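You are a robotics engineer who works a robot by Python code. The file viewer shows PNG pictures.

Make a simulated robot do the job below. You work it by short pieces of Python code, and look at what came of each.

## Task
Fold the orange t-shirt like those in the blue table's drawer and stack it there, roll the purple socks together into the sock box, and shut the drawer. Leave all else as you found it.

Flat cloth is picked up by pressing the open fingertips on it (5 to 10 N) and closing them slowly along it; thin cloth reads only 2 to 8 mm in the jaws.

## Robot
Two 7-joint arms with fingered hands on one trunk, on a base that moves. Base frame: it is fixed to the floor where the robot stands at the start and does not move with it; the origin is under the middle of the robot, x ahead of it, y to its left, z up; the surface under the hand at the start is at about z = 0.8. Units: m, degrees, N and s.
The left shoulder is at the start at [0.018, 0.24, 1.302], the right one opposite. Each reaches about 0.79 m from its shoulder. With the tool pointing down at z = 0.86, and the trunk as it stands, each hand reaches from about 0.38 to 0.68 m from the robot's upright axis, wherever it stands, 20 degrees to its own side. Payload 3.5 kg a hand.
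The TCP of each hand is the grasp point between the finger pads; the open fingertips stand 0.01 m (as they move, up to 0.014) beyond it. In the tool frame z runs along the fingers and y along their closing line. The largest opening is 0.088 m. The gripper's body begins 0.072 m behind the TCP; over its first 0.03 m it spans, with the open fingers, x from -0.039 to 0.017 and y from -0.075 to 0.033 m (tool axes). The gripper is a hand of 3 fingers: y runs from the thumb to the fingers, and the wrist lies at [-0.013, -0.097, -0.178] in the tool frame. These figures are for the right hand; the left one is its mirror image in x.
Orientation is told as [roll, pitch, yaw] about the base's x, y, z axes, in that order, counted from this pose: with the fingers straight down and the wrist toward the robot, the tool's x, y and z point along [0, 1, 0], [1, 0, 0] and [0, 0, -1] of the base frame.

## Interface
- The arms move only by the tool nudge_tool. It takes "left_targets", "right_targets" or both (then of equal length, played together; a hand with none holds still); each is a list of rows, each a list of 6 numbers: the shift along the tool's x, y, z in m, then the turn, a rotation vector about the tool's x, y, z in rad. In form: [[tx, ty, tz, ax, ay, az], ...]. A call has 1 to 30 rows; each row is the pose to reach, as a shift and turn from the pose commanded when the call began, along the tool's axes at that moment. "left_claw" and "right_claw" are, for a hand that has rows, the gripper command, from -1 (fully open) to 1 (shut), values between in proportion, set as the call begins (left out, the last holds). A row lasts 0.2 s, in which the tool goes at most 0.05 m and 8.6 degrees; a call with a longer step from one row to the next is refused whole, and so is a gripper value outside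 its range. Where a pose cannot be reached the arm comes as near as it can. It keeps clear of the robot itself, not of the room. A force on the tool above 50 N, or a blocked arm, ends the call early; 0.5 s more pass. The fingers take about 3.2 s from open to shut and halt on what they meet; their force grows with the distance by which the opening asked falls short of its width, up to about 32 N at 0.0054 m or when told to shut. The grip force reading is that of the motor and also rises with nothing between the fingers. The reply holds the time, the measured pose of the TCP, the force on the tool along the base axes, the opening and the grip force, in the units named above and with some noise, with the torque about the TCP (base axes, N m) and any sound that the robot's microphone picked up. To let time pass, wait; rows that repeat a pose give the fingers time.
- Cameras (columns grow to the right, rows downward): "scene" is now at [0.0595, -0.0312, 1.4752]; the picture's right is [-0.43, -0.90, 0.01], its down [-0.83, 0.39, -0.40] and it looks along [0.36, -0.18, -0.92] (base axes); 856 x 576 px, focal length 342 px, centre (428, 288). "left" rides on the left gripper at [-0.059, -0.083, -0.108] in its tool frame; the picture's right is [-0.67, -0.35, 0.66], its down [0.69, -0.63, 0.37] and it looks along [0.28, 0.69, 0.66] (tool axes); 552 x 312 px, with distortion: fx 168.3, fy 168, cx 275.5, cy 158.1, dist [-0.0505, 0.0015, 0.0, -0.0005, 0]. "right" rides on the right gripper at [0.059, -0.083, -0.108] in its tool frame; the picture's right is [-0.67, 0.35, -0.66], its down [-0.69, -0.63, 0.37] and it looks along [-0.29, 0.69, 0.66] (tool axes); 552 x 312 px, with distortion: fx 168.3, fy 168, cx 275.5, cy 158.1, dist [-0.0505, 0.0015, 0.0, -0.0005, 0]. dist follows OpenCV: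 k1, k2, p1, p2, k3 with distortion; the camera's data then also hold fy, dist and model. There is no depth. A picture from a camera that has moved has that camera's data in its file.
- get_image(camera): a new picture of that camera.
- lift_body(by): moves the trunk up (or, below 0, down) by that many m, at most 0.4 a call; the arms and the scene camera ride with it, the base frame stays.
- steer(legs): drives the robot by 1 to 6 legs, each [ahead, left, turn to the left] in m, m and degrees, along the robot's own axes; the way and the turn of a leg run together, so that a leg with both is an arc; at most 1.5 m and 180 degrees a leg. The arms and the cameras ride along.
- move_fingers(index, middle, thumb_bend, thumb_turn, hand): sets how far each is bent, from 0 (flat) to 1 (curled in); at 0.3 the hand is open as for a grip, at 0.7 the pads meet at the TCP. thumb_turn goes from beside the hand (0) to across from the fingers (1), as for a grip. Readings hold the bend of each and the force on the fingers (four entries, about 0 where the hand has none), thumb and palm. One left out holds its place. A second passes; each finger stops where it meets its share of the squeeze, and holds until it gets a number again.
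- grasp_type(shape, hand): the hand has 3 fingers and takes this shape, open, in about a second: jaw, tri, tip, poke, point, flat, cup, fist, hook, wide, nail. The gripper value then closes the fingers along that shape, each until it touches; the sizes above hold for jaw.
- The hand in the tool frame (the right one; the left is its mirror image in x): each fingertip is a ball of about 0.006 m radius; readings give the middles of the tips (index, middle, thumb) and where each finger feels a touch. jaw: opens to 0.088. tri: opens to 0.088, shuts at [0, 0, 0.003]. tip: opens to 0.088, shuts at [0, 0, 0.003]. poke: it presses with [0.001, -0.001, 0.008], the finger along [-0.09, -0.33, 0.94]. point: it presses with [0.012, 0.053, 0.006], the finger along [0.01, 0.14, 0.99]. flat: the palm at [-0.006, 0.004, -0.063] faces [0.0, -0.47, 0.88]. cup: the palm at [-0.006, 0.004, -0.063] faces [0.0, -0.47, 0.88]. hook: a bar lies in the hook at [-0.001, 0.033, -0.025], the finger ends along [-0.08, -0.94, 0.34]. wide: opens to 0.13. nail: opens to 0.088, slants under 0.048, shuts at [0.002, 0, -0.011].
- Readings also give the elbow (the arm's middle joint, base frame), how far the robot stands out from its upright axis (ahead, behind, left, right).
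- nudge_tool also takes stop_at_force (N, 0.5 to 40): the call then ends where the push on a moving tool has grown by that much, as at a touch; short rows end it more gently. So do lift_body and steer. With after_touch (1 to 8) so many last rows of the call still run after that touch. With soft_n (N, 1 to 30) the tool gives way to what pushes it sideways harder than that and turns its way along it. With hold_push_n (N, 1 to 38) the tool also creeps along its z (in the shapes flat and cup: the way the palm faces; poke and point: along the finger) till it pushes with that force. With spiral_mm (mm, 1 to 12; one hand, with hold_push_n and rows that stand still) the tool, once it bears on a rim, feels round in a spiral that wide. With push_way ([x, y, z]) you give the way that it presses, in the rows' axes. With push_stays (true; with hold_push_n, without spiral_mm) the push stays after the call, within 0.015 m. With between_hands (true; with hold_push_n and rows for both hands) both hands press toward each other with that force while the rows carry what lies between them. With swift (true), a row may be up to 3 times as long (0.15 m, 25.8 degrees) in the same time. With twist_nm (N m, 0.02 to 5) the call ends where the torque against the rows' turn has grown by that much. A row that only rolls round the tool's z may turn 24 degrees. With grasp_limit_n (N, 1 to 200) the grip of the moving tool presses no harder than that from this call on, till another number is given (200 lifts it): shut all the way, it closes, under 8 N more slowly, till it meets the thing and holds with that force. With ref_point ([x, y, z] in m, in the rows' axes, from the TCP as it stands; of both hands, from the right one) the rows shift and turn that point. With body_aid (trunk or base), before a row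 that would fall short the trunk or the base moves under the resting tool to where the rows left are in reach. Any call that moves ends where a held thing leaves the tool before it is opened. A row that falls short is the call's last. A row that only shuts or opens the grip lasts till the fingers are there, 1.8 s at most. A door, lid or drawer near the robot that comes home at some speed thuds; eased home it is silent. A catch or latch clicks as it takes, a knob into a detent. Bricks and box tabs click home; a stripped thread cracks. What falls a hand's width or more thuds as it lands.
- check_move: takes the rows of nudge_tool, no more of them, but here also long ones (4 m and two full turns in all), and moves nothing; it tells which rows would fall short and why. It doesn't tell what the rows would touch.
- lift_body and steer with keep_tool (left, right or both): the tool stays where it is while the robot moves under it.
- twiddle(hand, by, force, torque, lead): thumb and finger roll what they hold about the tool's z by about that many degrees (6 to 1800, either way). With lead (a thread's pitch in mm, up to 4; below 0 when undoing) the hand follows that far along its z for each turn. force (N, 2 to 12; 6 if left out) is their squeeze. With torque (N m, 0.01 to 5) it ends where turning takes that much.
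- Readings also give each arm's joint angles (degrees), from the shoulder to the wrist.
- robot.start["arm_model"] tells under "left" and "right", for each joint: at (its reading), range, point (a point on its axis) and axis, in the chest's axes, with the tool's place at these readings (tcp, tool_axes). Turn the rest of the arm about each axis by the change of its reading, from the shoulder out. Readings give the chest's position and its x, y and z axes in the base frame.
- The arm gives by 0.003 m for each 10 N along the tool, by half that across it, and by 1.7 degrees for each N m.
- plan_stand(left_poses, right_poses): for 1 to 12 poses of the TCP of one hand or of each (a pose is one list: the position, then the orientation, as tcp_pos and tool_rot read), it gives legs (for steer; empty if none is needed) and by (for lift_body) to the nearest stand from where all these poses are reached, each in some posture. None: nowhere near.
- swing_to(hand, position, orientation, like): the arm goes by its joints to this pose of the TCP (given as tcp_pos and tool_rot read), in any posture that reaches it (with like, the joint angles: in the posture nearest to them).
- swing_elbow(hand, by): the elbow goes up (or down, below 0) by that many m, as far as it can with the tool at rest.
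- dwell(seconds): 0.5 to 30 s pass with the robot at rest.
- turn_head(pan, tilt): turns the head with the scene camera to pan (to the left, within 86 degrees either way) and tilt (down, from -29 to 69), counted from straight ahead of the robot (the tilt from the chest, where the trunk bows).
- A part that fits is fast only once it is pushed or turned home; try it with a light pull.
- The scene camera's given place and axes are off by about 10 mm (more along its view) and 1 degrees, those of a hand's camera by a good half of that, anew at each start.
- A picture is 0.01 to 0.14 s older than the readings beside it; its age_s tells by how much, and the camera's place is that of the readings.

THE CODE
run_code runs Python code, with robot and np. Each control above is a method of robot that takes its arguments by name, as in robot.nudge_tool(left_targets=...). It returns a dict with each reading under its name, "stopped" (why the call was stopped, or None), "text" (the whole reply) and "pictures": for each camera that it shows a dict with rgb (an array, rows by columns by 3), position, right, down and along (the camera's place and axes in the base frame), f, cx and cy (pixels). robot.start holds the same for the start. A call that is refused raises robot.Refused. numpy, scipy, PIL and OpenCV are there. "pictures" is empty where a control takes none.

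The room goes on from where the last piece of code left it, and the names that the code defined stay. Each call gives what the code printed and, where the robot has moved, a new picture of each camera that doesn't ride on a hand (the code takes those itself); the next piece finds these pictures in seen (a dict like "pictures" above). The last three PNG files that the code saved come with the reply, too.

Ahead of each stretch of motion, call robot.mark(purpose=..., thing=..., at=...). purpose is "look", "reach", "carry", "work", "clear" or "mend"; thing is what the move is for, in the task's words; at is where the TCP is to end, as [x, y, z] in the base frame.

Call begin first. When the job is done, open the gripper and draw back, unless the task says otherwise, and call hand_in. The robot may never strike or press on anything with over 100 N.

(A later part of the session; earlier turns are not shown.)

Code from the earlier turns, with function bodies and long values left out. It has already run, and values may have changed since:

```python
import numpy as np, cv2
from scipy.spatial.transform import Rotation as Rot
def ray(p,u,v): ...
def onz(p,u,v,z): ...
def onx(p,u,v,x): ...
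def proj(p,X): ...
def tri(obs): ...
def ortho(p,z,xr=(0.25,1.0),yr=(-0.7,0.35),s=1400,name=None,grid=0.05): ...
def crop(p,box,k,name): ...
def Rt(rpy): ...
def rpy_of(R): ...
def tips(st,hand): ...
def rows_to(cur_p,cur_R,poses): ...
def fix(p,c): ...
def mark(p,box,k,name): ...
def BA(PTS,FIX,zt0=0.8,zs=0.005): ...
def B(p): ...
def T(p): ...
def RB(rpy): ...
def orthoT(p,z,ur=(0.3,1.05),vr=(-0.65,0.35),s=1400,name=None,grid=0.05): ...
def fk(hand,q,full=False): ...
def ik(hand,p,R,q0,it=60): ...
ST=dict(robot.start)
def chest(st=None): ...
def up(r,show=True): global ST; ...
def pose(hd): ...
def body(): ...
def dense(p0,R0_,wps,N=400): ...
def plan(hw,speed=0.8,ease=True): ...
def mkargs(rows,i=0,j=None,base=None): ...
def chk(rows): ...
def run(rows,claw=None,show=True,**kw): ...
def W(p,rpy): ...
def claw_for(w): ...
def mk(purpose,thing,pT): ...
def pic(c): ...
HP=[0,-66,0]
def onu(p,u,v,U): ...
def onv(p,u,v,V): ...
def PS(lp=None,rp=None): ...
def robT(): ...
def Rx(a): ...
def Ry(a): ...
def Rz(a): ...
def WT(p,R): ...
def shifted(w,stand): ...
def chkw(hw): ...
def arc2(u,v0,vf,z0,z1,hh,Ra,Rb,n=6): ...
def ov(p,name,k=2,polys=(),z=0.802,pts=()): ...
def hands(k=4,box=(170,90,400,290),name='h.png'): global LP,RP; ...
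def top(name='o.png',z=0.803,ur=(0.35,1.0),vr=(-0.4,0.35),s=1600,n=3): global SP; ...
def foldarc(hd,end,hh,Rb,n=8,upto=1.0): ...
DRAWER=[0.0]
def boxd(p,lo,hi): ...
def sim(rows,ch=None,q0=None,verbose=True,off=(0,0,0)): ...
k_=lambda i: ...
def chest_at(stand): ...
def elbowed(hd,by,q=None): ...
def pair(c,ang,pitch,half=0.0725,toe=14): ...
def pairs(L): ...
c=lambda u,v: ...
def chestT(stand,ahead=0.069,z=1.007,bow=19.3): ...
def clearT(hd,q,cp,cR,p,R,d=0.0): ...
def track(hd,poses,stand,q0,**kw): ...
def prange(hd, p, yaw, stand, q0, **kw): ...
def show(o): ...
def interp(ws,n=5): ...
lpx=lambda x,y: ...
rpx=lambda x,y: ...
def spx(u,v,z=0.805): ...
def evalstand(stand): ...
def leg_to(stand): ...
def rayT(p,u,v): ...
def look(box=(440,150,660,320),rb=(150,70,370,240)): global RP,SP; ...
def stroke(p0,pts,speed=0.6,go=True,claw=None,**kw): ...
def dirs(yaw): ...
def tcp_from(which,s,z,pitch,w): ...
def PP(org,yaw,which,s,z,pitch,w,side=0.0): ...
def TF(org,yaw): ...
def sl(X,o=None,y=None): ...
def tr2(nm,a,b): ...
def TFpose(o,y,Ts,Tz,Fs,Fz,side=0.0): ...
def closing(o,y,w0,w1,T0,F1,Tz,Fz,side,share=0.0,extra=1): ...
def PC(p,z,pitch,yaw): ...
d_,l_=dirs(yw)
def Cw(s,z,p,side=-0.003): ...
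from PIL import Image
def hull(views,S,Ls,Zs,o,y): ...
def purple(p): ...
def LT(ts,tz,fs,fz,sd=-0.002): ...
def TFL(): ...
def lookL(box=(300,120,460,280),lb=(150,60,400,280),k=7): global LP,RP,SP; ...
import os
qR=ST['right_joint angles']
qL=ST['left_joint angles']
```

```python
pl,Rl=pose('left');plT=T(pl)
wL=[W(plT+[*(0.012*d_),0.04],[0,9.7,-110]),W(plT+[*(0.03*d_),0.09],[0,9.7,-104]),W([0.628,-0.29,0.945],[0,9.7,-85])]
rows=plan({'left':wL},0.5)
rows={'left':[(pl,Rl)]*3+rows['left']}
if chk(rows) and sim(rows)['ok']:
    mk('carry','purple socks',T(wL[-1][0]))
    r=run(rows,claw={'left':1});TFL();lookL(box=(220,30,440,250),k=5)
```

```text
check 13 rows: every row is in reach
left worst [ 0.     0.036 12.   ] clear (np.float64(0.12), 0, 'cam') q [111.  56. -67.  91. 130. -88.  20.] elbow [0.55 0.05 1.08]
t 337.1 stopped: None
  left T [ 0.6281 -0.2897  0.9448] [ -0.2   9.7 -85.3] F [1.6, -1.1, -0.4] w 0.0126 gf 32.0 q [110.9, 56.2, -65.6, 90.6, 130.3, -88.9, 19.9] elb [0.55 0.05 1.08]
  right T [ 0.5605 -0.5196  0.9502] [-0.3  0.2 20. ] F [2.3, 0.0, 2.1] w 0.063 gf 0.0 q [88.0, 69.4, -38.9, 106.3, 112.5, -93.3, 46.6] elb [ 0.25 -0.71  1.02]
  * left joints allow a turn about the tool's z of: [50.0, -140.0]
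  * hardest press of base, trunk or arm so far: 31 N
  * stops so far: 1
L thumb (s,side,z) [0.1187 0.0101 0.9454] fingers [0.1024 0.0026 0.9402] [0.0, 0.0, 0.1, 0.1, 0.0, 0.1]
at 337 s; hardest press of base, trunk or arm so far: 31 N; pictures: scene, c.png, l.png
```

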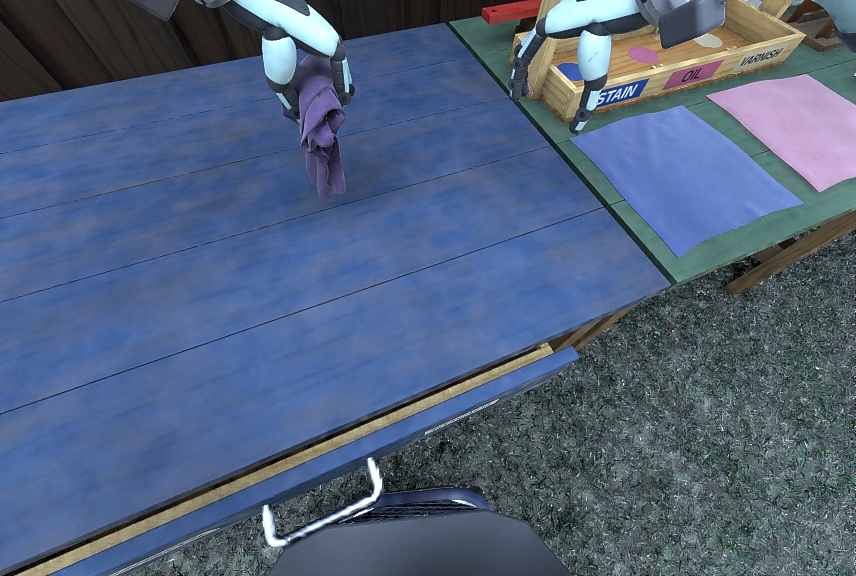

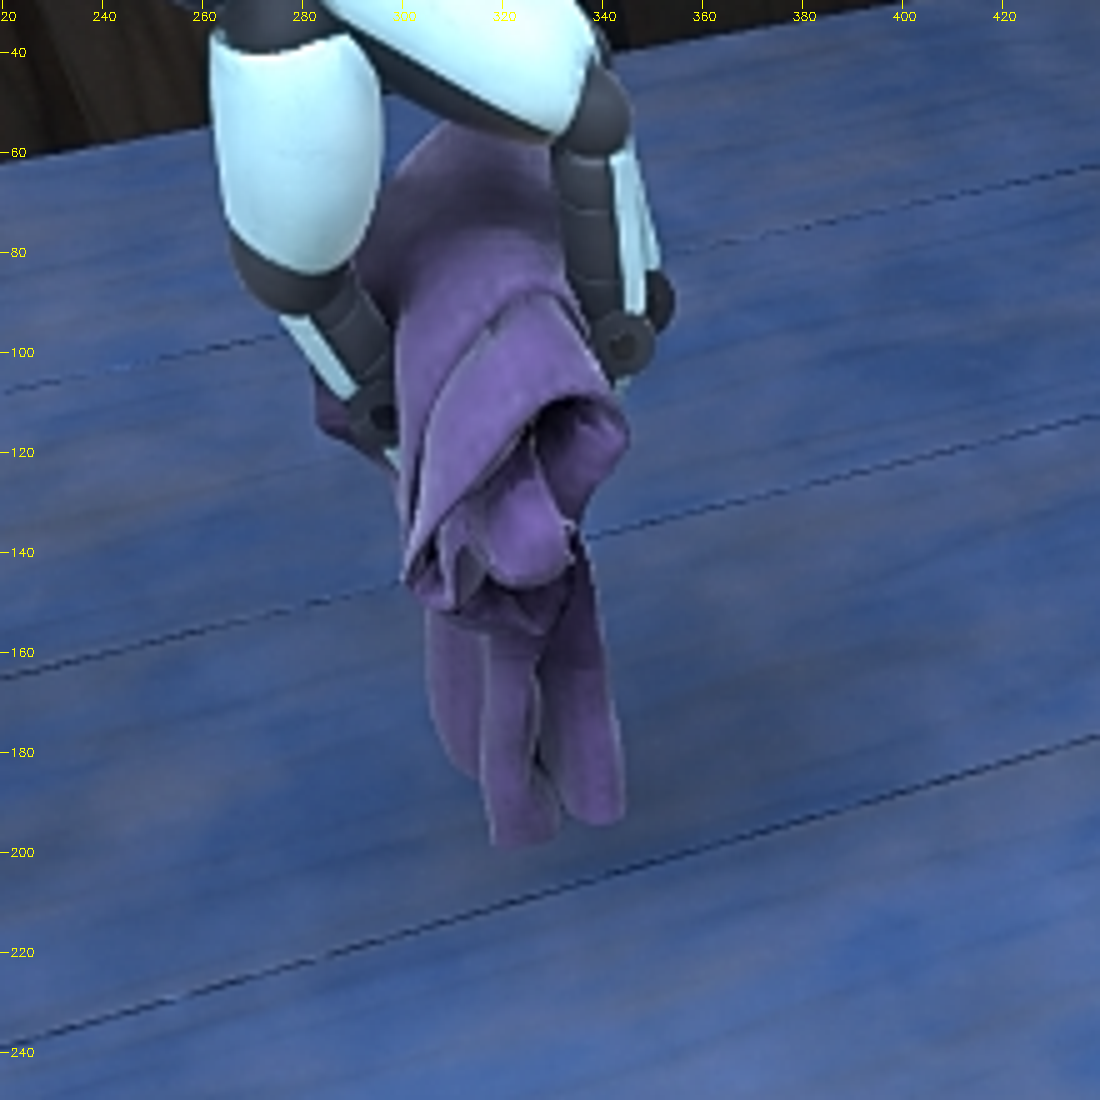

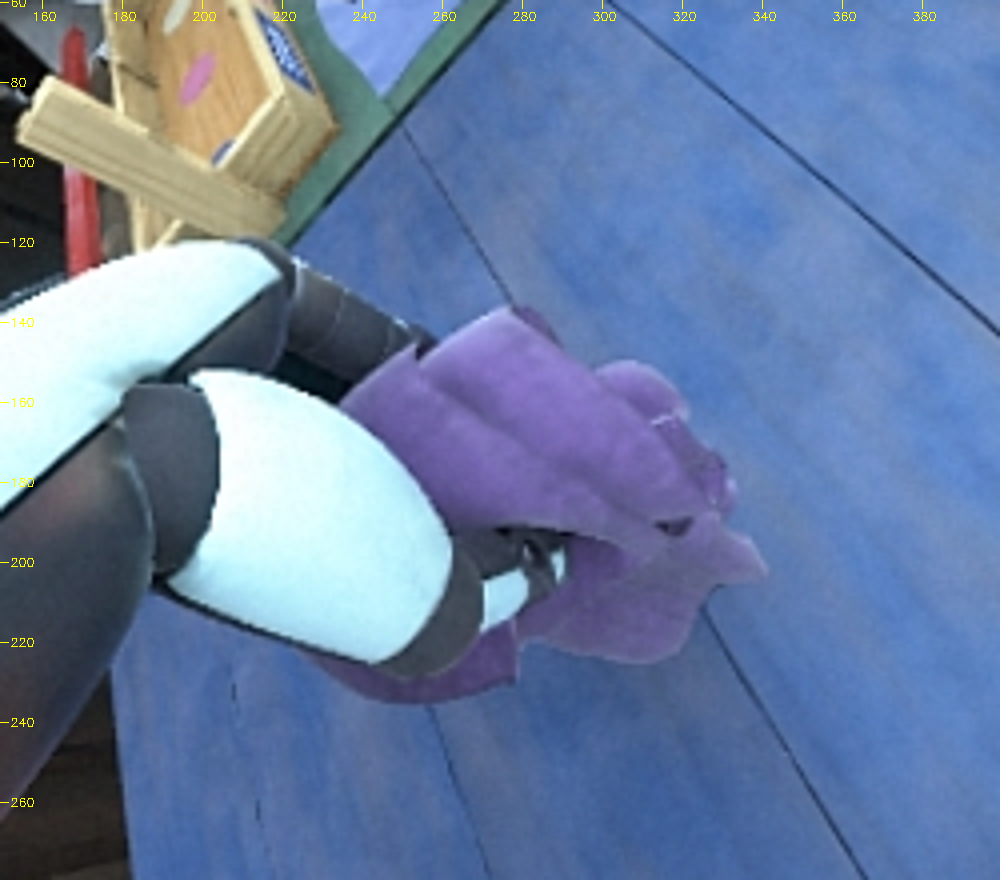

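```python
stand=(-0.385,-0.07,0)
leg=leg_to(stand);print(leg)
mk('carry','purple socks',[stand[0]+0.578,stand[1]+0.068,0.945])
r=up(robot.steer(legs=[leg]));print(robT());body()
```

```text
[-0.45612756575706975, 0.03426182625103536, 18.1]
t 340.5 stopped: None
  left T [ 0.1932 -0.0044  0.9459] [  0.1   9.6 -67.2] F [0.0, 0.6, -2.1] w 0.0107 gf 31.8 q [111.0, 56.4, -65.6, 90.9, 129.8, -88.6, 20.3] elb [0.02 0.29 1.08]
  right T [ 0.1974 -0.2441  0.9509] [-0.1  0.3 37.6] F [2.4, -0.4, 0.4] w 0.063 gf 0.0 q [88.0, 69.4, -39.0, 106.3, 112.8, -93.4, 46.7] elb [-0.04 -0.52  1.02]
  * hardest press of base, trunk or arm so far: 31 N
  * stops so far: 1
(array([-0.3807, -0.0687]), -0.1999999999999993)
trunk travel left (down, up) [-0.098, 0.357]
robot x, y, heading [-0.3857, -0.0257, -6.1]
stands out [0.64, 0.25, 0.43, 0.52]
chest position [-0.3155, -0.0336, 1.0064]
chest axes [[0.9377, -0.1044, -0.3314], [0.1108, 0.9938, 0.0004], [0.3293, -0.037, 0.9435]]
head pan, tilt [-5.0, 42.1]
at 341 s; hardest press of base, trunk or arm so far: 31 N; pictures: scene
```

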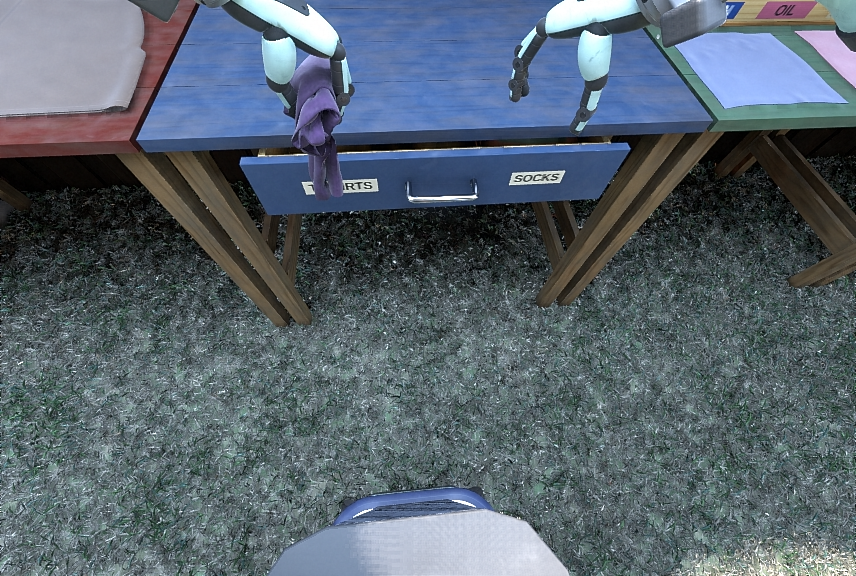

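```python
ims=[pic('scene') for _ in range(3)];SP=dict(ims[0]);SP['rgb']=np.mean([i['rgb'] for i in ims],0).astype(np.uint8)
mark(SP,(380,130,520,230),8,'c.png')
for v in (-0.103,-0.163,-0.222): print(proj(SP,B([0.303,v,0.716])).round(1))
print('table edge',proj(SP,B([0.373,-0.163,0.799])).round(1),proj(SP,B([0.373,0.319,0.799])).round(1),proj(SP,B([0.373,-0.645,0.799])).round(1))
for px in [(410,199),(443,199),(476,197)]: print(T(onz(SP,*px,0.716)).round(3))
for px in [(240,158),(629,144)]: print(T(onz(SP,*px,0.772)).round(3))
DRAWER[0]=0.042
wR=[W([0.20,-0.20,0.83],[0,-38,14]),W([0.245,-0.163,0.737],HP),W([0.258,-0.163,0.731],HP)]
rows=plan({'right':[wR[0],wR[2]]},0.8)
print(len(rows['right']),chk(rows),sim(rows)['ok'])
```

```text
[408.7 198.9]
[442.4 197.1]
[475.  195.4]
table edge [440.6 130.1] [135.4 142.2] [712.  119.4]
[ 0.303 -0.105  0.716]
[ 0.299 -0.164  0.716]
[ 0.299 -0.223  0.716]
[0.359 0.17  0.772]
[ 0.352 -0.499  0.772]
check 13 rows: every row is in reach
right worst [ 0.     0.025 11.   ] clear (np.float64(0.152), 12, 'cam') q [ 42.  27. -48.  94. -54. -66. 118.] elbow [-0.12 -0.4   0.74]
13 True True
at 342 s; hardest press of base, trunk or arm so far: 31 N; pictures: scene, c.png
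```

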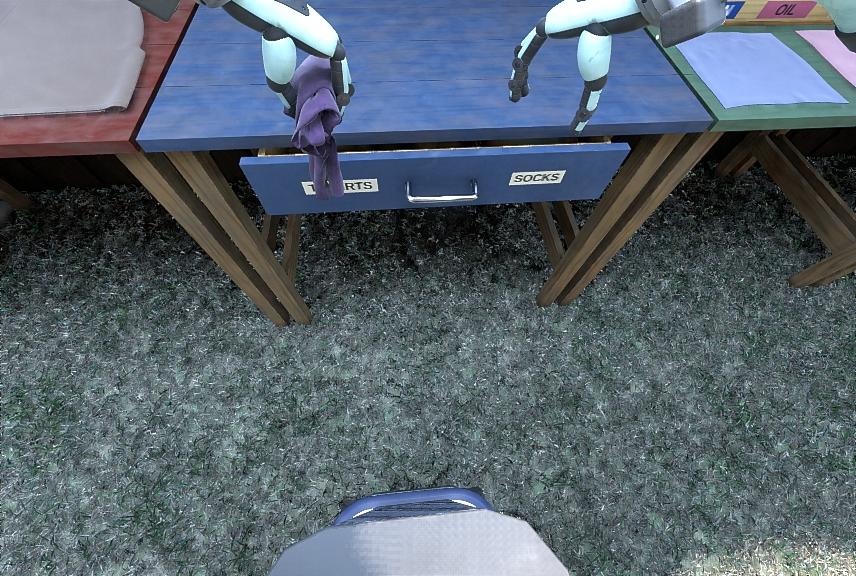

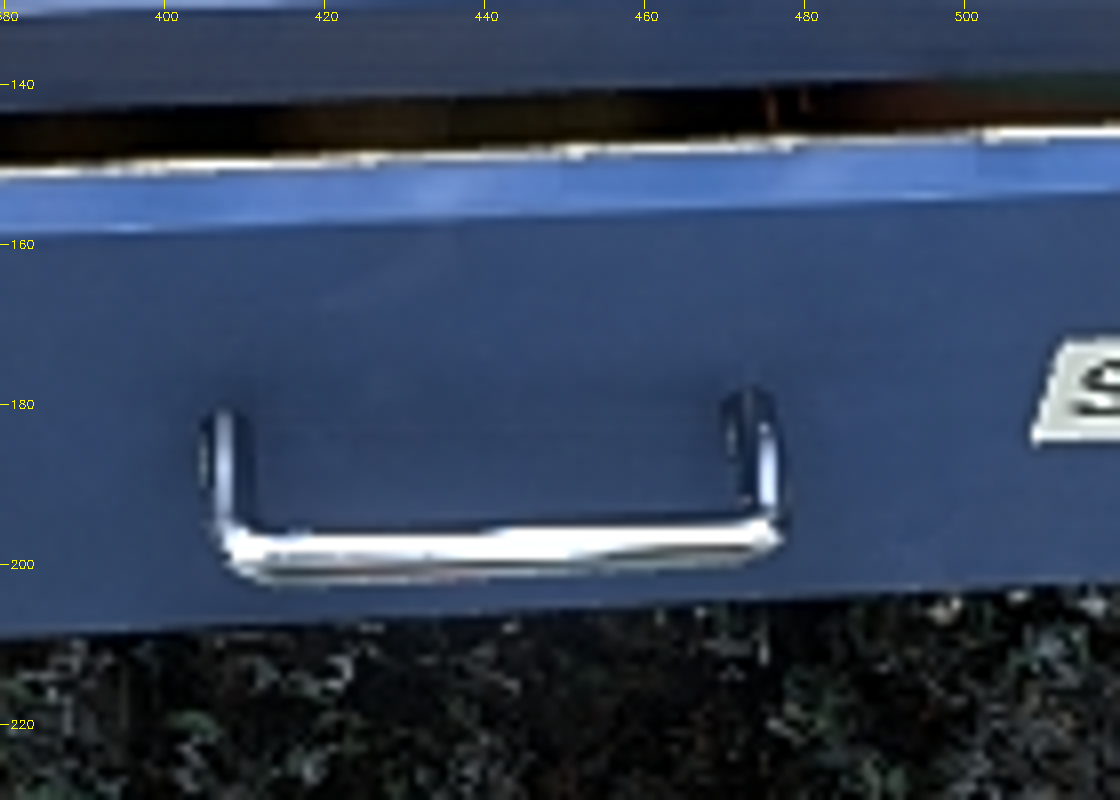

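```python
gH=W([0.3095,-0.163,0.7135],HP)
rows=plan({'right':[wR[0],wR[2]]},0.8)
rr=rows['right'][:-1]
a=np.array([0.258,-0.163,0.731]);b=np.array([0.3095,-0.163,0.7135])
rr+= [W(a+(b-a)*t,HP) for t in (0.08,0.4,0.68,0.88,1.0)]
rows={'right':rr}
st=[(np.linalg.norm(q[0]-p[0]),np.degrees(Rot.from_matrix(p[1].T@q[1]).magnitude())) for p,q in zip(rr[:-1],rr[1:])];print(np.round(st,3).T)
if chk(rows) and sim(rows)['ok']:
    mk('reach',"blue table's drawer",b)
    r=run(rows,claw={'right':claw_for(0.046)})
    if not r['stopped']:
        ims=[pic('scene') for _ in range(2)];SP=dict(ims[0]);mark(SP,(380,120,560,280),6,'c.png');mark(pic('right'),(150,60,400,280),4,'r.png')
```

```text
[[0.017 0.018 0.018 0.018 0.019 0.019 0.02  0.022 0.024 0.026 0.028 0.018 0.017 0.015 0.011 0.007]
 [6.331 6.331 6.331 6.331 6.331 6.331 6.262 6.331 6.331 6.331 6.331 3.166 0.    0.    0.    0.   ]]
check 17 rows: every row is in reach
right worst [ 0.    0.03 16.  ] clear (np.float64(0.101), 16, 'cam') q [ 49.  24. -48.  79. -58. -62. 126.] elbow [-0.09 -0.38  0.76]
t 345.9 stopped: None
  left T [ 0.1942 -0.004   0.9451] [  0.    9.6 -67.2] F [0.7, -0.9, -0.4] w 0.0107 gf 32.1 q [111.0, 56.3, -65.6, 90.8, 129.8, -88.6, 20.3] elb [0.02 0.29 1.08]
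  right T [ 0.3105 -0.1623  0.7128] [  0.5 -66.1  -0.5] F [-1.2, 2.1, 1.4] w 0.0451 gf 0.0 q [49.3, 24.2, -48.0, 78.9, -57.9, -62.6, 126.4] elb [-0.09 -0.38  0.76]
  * right joints allow a turn about the tool's z of: [90.0, -140.0]
  * hardest press of base, trunk or arm so far: 31 N
  * stops so far: 1
at 346 s; hardest press of base, trunk or arm so far: 31 N; pictures: scene, c.png, r.png
```

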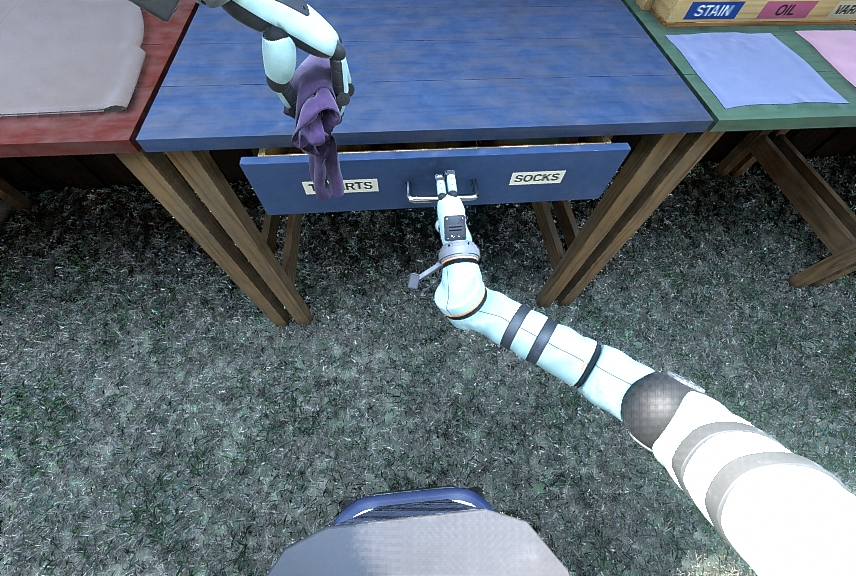

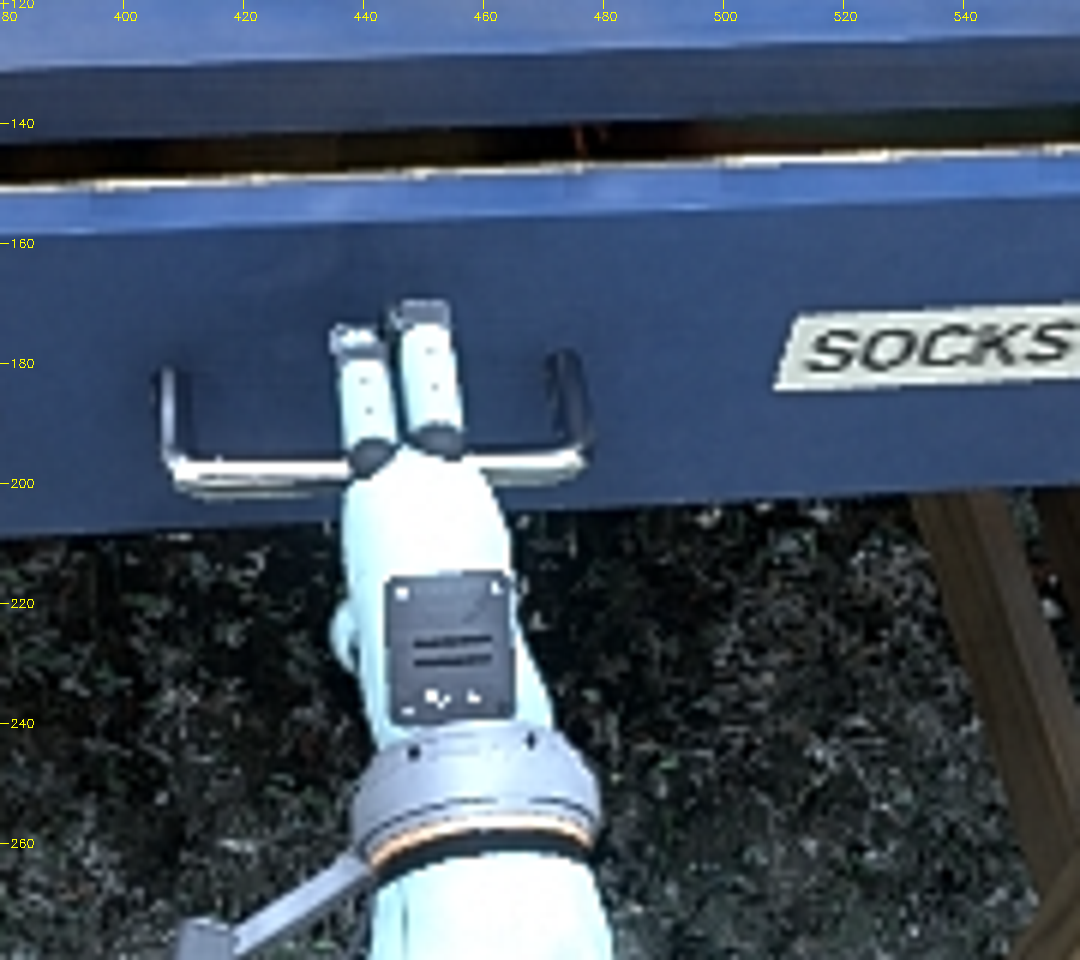

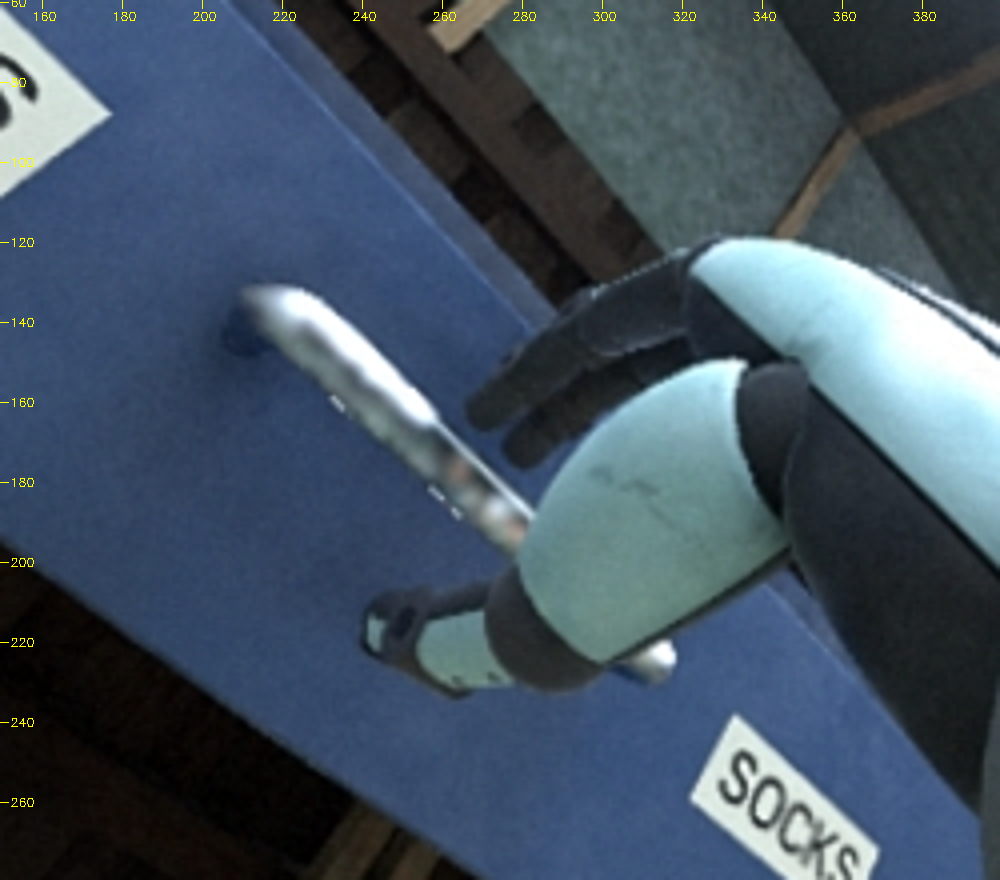

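```python
def pull_rows(u1,speed):
    p,R=pose('right');pT=T(p);return plan({'right':[(B([u1,pT[1],pT[2]]),R)]},speed)
u1=None
for cand in (0.022,0.035,0.05):
    if chk(pull_rows(cand,0.45)): u1=cand;break
print(u1)
mk('reach',"blue table's drawer",b)
r=up(robot.nudge_tool(right_targets=[[0]*6],right_claw=1))
if u1 and not r['stopped'] and ST['right_grip_width']>0.004:
    rows=pull_rows(u1,0.45)
    mk('work',"blue table's drawer",[u1,-0.163,0.7135])
    r=run(rows,soft_n=10)
    DRAWER[0]=0.3515-T(pose('right')[0])[0];print(DRAWER)
```

```text
check 14 rows: every row is in reach
0.022
t 348.2 stopped: None
  left T [ 0.1943 -0.0036  0.9449] [  0.    9.6 -67.2] F [0.7, -0.9, -0.3] w 0.0107 gf 32.3 q [110.9, 56.3, -65.6, 90.8, 129.8, -88.6, 20.2] elb [0.02 0.29 1.08]
  right T [ 0.3112 -0.1619  0.7138] [  0.6 -66.1  -0.6] F [1.9, 3.8, 4.6] w 0.0 gf 32.2 q [49.4, 24.2, -47.9, 78.9, -57.8, -62.6, 126.3] elb [-0.09 -0.38  0.76]
  * right joints allow a turn about the tool's z of: [90.0, -140.0]
  * hardest press of base, trunk or arm so far: 31 N
  * stops so far: 1
at 348 s; hardest press of base, trunk or arm so far: 31 N; pictures: scene
```

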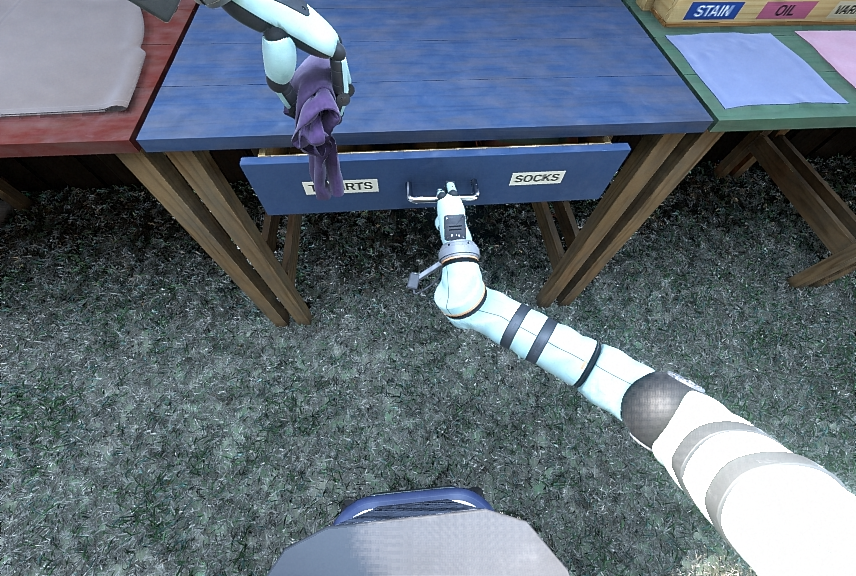

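```python
mark(pic('right'),(180,100,360,260),6,'r.png')
print(r['text'])
```

```text
time_s: 348.2
left_tcp_pos: [0.1929, -0.0201, 0.9449]
left_tool_rot: [0.0, 9.6, -73.1]
left_force: [0.7, -0.9, -0.3]
left_mean force: [0.71, -0.89, -0.34]
left_moment: [0.03, 0.12, -0.01]
left_grip_width: 0.0107
left_grip_force: 32.3
left_shape: jaw
left_bend: [0.66, 0.62, 0.67, 1.0]
left_finger forces: [0.1, 0.0, 0.1, 0.0, 0.0, 0.0]
left_fingertips: [[-0.0045, 0.0117, 0.0032], [0.0088, 0.0153, 0.0028], [0.0041, -0.0079, 0.0009]]
left_joint angles: [110.9, 56.3, -65.6, 90.8, 129.8, -88.6, 20.2]
left_elbow: [0.047, 0.293, 1.076]
right_tcp_pos: [0.2929, -0.1895, 0.7138]
right_tool_rot: [0.6, -66.1, -6.5]
right_force: [1.9, 3.8, 4.6]
right_mean force: [-0.62, 2.27, 1.99]
right_moment: [0.15, 0.14, 0.08]
right_grip_width: 0.0
right_grip_force: 32.2
right_shape: jaw
right_bend: [0.68, 0.72, 0.67, 1.0]
right_finger forces: [16.8, 0.9, 0.0, 0.0, 12.8, 0.0]
right_fingertips: [[0.0029, 0.0023, 0.0049], [-0.0094, 0.0005, 0.0023], [-0.0005, -0.0086, 0.002]]
right_touch: [[0.0044, 0.0028, -0.0096], [-0.0084, -0.0005, -0.0039], [-0.0004, -0.007, -0.0075]]
right_joint angles: [49.4, 24.2, -47.9, 78.9, -57.8, -62.6, 126.3]
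right_elbow: [-0.128, -0.363, 0.757]
right joints allow a turn about the tool's z of: [90.0, -140.0]
trunk travel left (down, up): [-0.098, 0.357]
robot x, y, heading: [-0.3855, -0.0258, -6.1]
stands out: [0.71, 0.25, 0.43, 0.38]
chest position: [-0.3147, -0.033, 1.0062]
chest axes: [[0.9375, -0.1046, -0.332], [0.1108, 0.9938, -0.0004], [0.33, -0.0364, 0.9433]]
head pan, tilt: [-5.0, 42.1]
hardest press of base, trunk or arm so far: 31 N
stops so far: 1
at 349 s; hardest press of base, trunk or arm so far: 31 N; pictures: r.png
```

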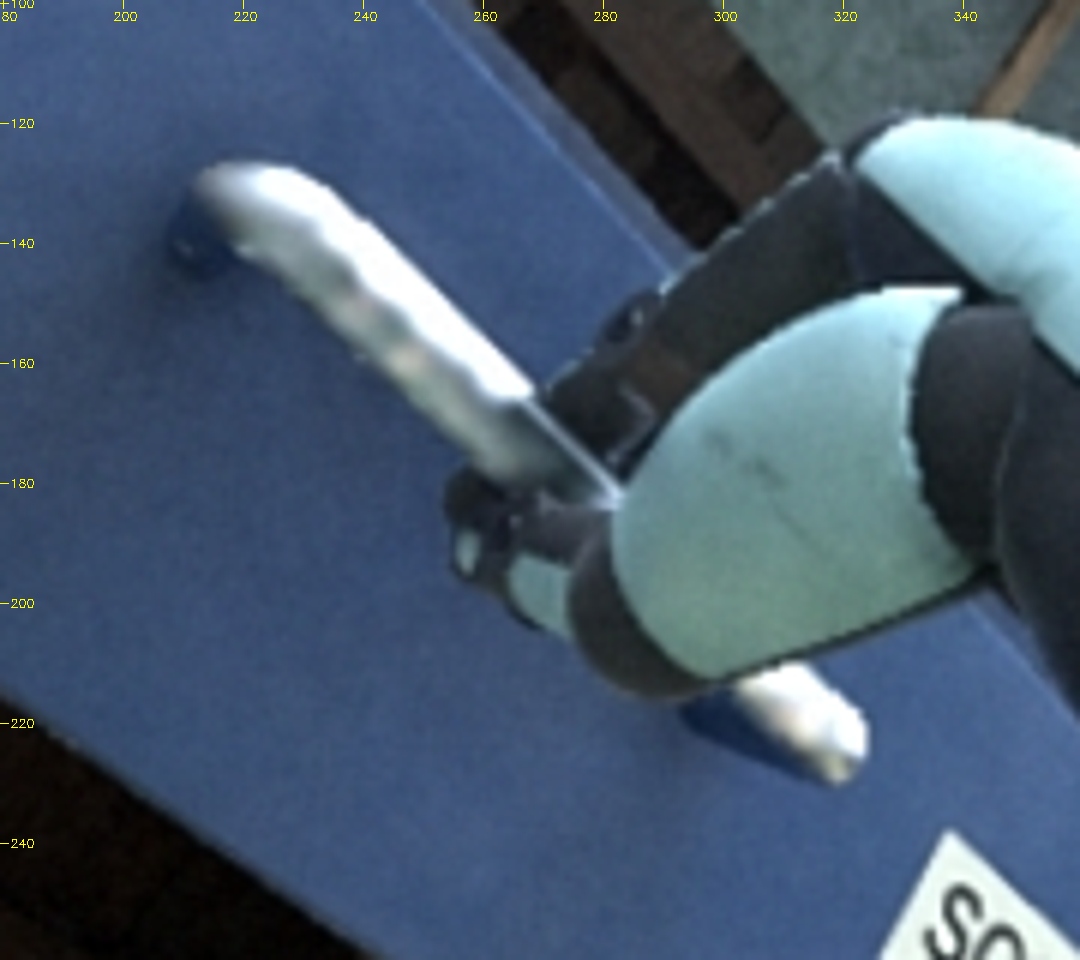

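```python
rows=pull_rows(0.022,0.45)
mk('work',"blue table's drawer",[0.022,-0.163,0.7135])
r=run(rows,soft_n=10)
DRAWER[0]=0.3515-T(pose('right')[0])[0];print(DRAWER,ST['right_finger forces'])
ims=[pic('scene') for _ in range(3)];SP=dict(ims[0]);SP['rgb']=np.mean([i['rgb'] for i in ims],0).astype(np.uint8)
orthoT(SP,0.724,(0.0,0.45),(-0.52,0.2),1600,'o.png');mark(SP,(240,100,640,380),3,'c.png')
```

```text
t 352.0 stopped: None
  left T [ 0.1951 -0.0037  0.9445] [  0.    9.6 -67.2] F [0.7, -1.5, -1.1] w 0.0107 gf 31.9 q [111.0, 56.3, -65.6, 90.7, 129.8, -88.7, 20.2] elb [0.02 0.29 1.08]
  right T [ 0.0223 -0.1621  0.7109] [  0.6 -66.2  -0.8] F [6.1, 4.1, -3.3] w 0.0 gf 32.1 q [10.0, 29.8, -59.7, 121.0, -76.2, -79.2, 117.4] elb [-0.3  -0.43  0.72]
  * right joints allow a turn about the tool's z of: [40.0, -90.0]
  * hardest press of base, trunk or arm so far: 31 N
  * stops so far: 1
[np.float64(0.32922255474114065)] [13.5, 0.5, 0.0, 0.0, 39.6, 0.0]
at 352 s; hardest press of base, trunk or arm so far: 31 N; pictures: scene, o.png, c.png
```

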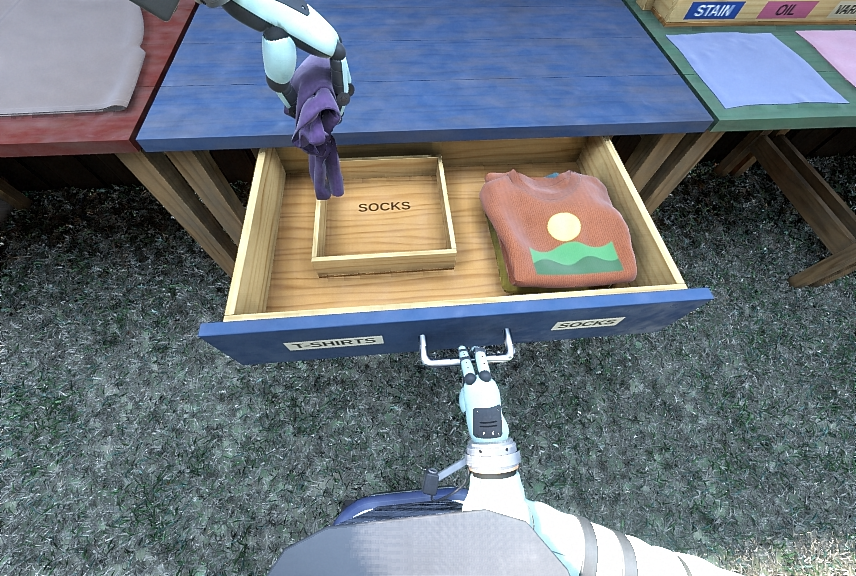

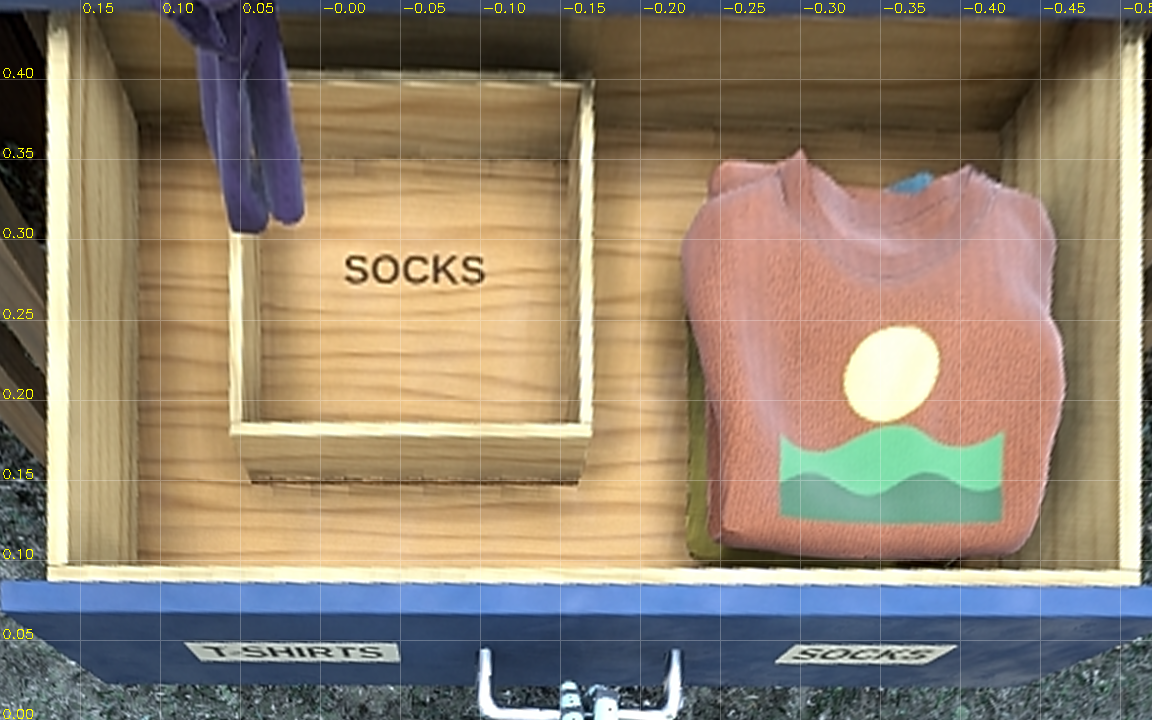

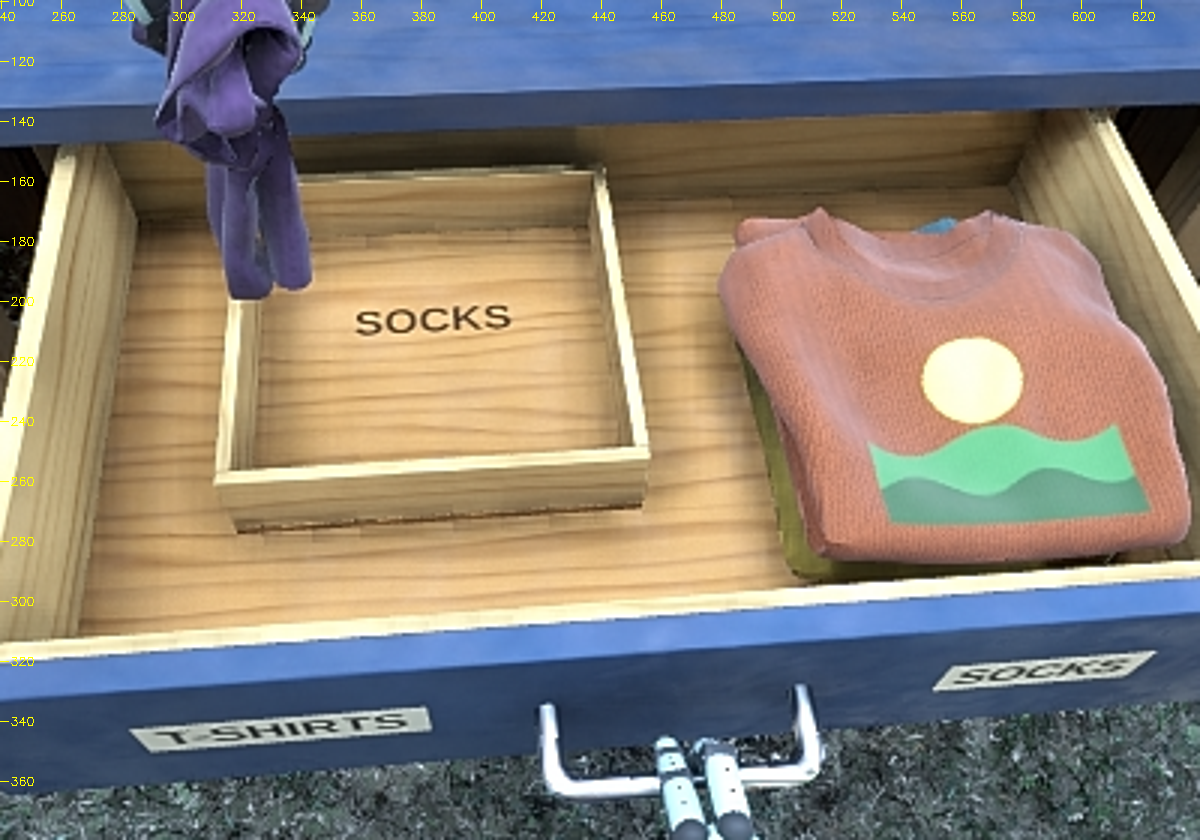

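```python
ims=[pic('left') for _ in range(4)];LP=dict(ims[0]);LP['rgb']=np.mean([i['rgb'] for i in ims],0).astype(np.uint8)
mark(LP,(0,0,552,312),3,'l.png')
print(T(SP['position']),T(LP['position']))
for nm,X in [('FL',[0.182,0.053,0.724]),('FR',[0.182,-0.165,0.724]),('BR',[0.398,-0.165,0.724]),('BL',[0.398,0.053,0.724]),('lab',[0.32,-0.06,0.68])]:
    print(nm,proj(LP,B(X)).round(1),proj(SP,B(X)).round(1))
```

```text
[-0.1264 -0.0829  1.1684] [0.1218 0.0282 1.0587]
FL [366.7 235.1] [313.3 259. ]
FR [329.5 128.5] [453.2 250.1]
BR [256.8 163.4] [438.2 156.5]
BL [267.8 249.2] [320.9 161.7]
lab [296.1 194.1] [385.8 206.9]
at 352 s; hardest press of base, trunk or arm so far: 31 N; pictures: l.png
```

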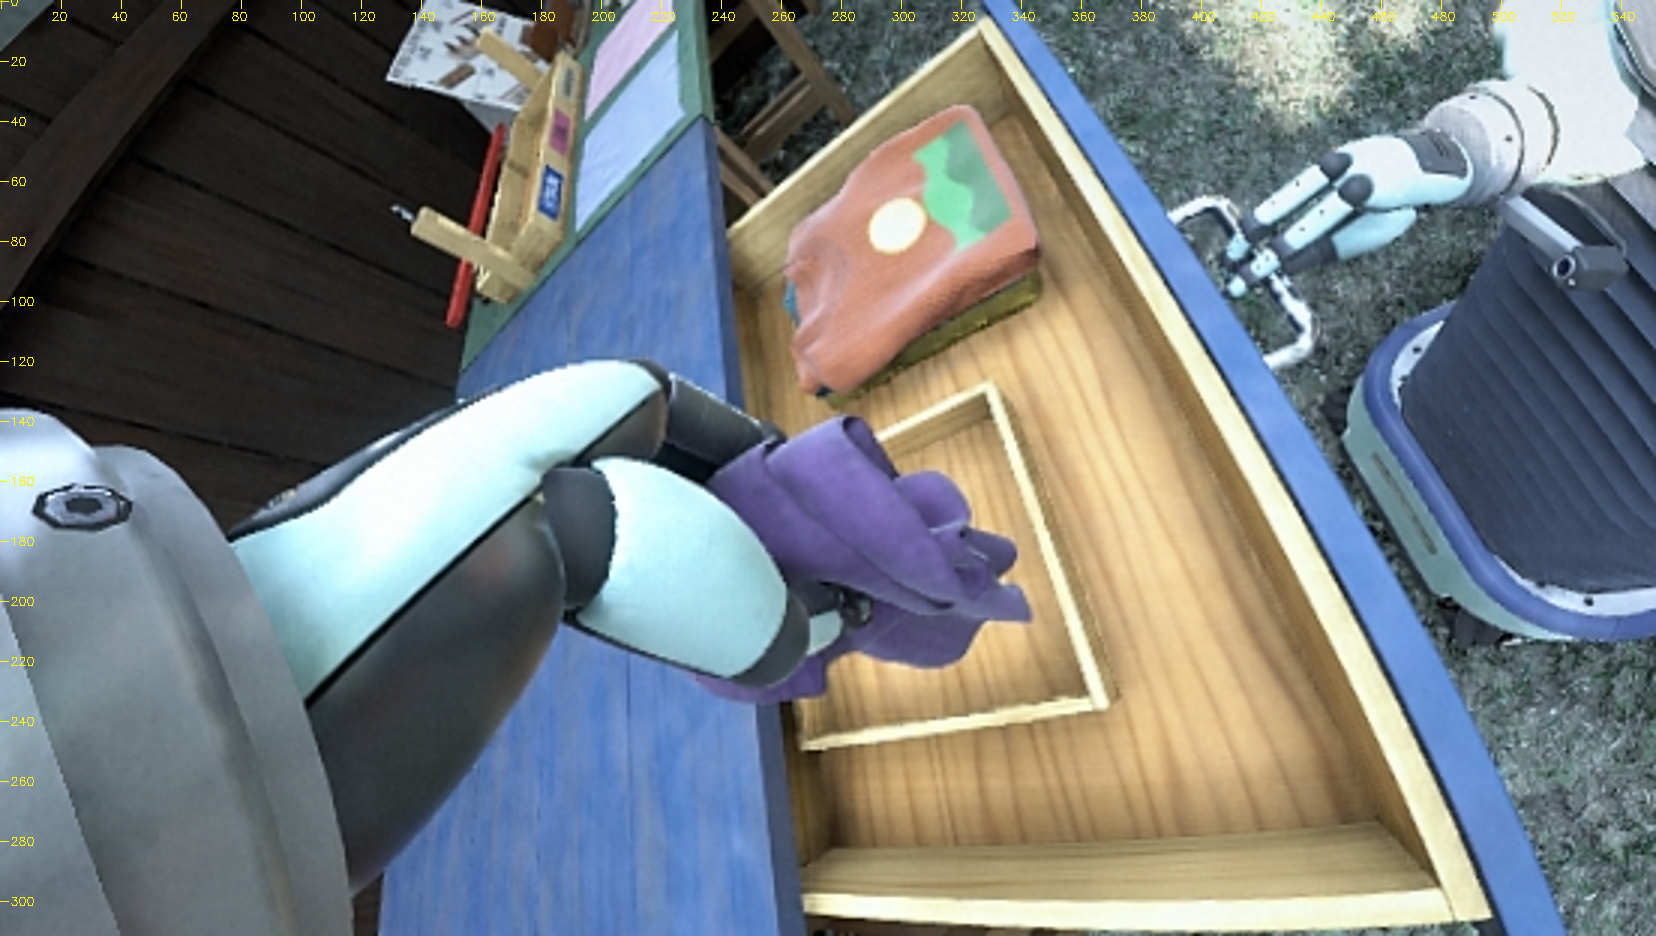

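```python
for nm,a,b in [('FL',(313.5,259.5),(366,234)),('FR',(453,250.5),(329.5,128.5)),('drawer FL floor',(265,312),(459,274)),('drawer BL floor',(285,174),(277,283))]:
    X,e=tri([(SP,*a),(LP,*b)]);print(nm,T(X).round(4),e)
def zdown(top_px,bot_px,zt):
    X=T(onz(SP,*top_px,zt));best=min(np.arange(0.64,0.72,0.0005),key=lambda z:np.linalg.norm(proj(SP,B([X[0],X[1],z]))-bot_px));return X.round(3),round(best,4),proj(SP,B([X[0],X[1],best])).round(1)
print(zdown((312,262),(318.5,277),0.724));print(zdown((455.5,252.5),(453,268),0.724));print(zdown((437,158),(435.5,175.5),0.724))
mark(SP,(295,140,475,290),7,'c.png')
```

```text
FL [0.1823 0.0522 0.723 ] [0.001, 0.001]
FR [ 0.1818 -0.165   0.7237] [0.0004, 0.0004]
drawer FL floor [0.087  0.1104 0.7428] [0.004, 0.004]
drawer BL floor [0.4173 0.1326 0.6825] [0.0011, 0.0011]
(array([0.177, 0.055, 0.724]), np.float64(0.68), array([319.2, 276.7]))
(array([ 0.177, -0.168,  0.724]), np.float64(0.678), array([452.8, 268. ]))
(array([ 0.394, -0.162,  0.724]), np.float64(0.681), array([435.9, 175.6]))
at 352 s; hardest press of base, trunk or arm so far: 31 N; pictures: c.png
```

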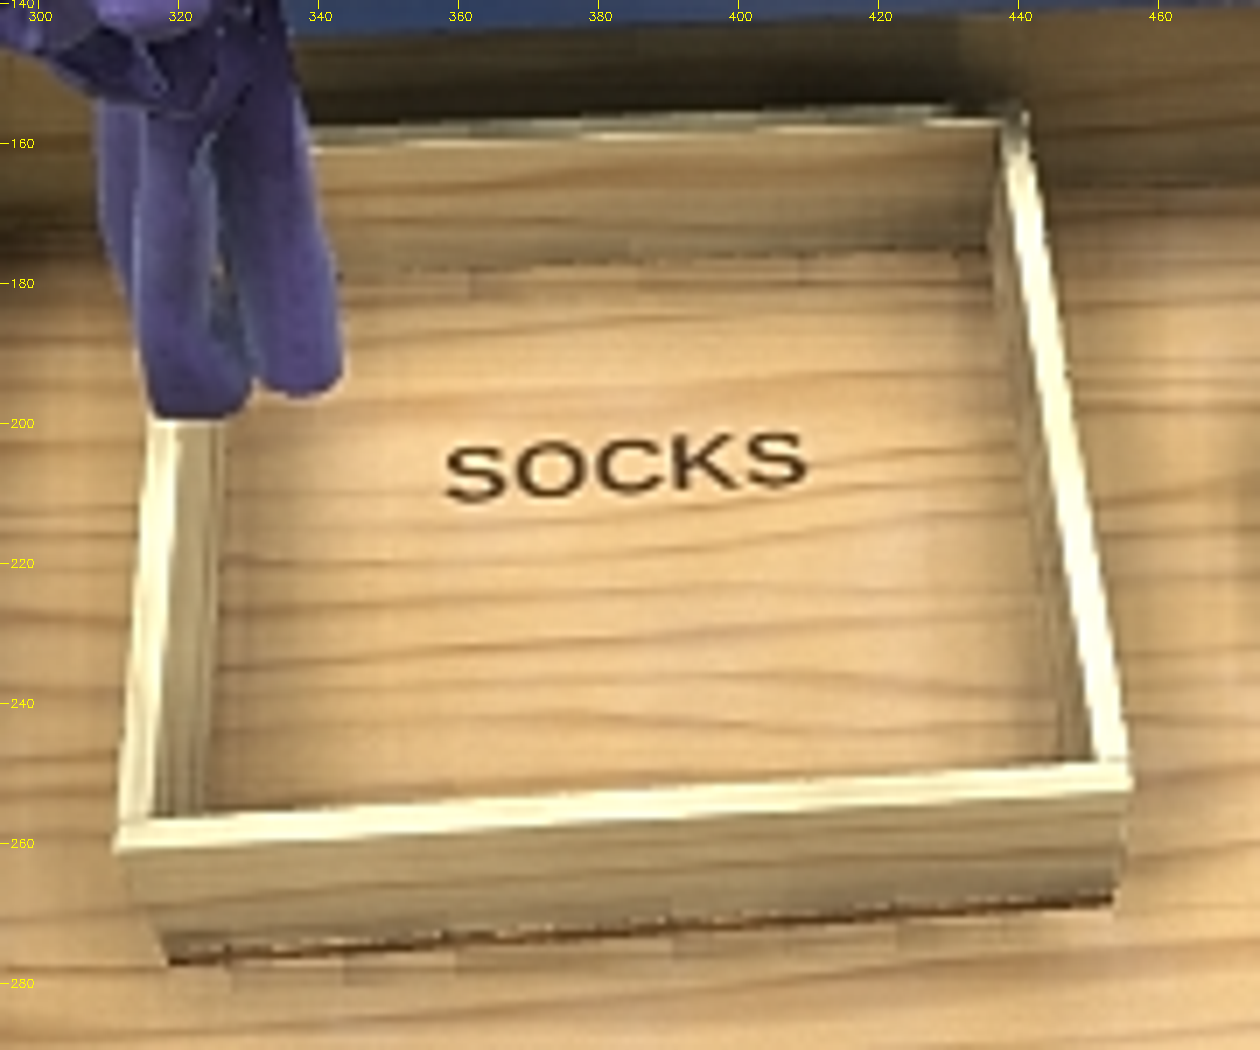

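```python
ob=np.array([0.265,-0.056]);yL=-67.;yb=yL+180;FLZ=0.682
db,lb_=dirs(yb)
pl,Rl=pose('left');plT=T(pl)
for nm,a,b in [('front cuff near corner',(317,198),(343,206)),('rear cuff near',(338,195),(338,185)),('front cuff far',(313,178),(318,221))]:
    X,e=tri([(SP,*a),(LP,*b)]);X=T(X);print(nm,sl(X,plT[:2],yb)-[0,0,plT[2]],e)
def Bw(s,h,pitch,side=0.0): return PC(ob+s*db+side*lb_,FLZ+h,pitch,yL)
wL=[Bw(0.066,0.16,14),Bw(0.062,0.10,18),Bw(0.043,0.077,18),Bw(0.013,0.061,18),Bw(-0.017,0.046,17),Bw(-0.04,0.033,14)]
rows=plan({'left':wL},0.5)
print(len(rows['left']),chk(rows),sim(rows)['ok'])
for p,R in rows['left']: print(T(p).round(3),end=' ')
```

```text
front cuff near corner [ 0.0232  0.0172 -0.0792] [0.0001, 0.0001]
rear cuff near [ 0.0019  0.0281 -0.0756] [0.0014, 0.0014]
front cuff far [ 0.0177 -0.017  -0.0806] [0.0013, 0.0013]
check 13 rows: every row is in reach
left worst [ 0.     0.022 11.   ] clear (np.float64(0.046), 12, 'cam') q [ 98.  20. -70.  45. 110. -74.  -4.] elbow [0.05 0.14 0.95]
13 True True
[ 0.202 -0.002  0.935] [0.216 0.001 0.914] [0.227 0.003 0.893] [0.236 0.004 0.869] [0.239 0.004 0.845] [0.24  0.003 0.821] [0.241 0.002 0.796] [ 0.244 -0.006  0.773] [ 0.251 -0.023  0.758] [ 0.26  -0.043  0.747] [ 0.268 -0.064  0.736] [ 0.277 -0.084  0.724] [ 0.281 -0.093  0.718]
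at 352 s; hardest press of base, trunk or arm so far: 31 N; pictures: scene
```

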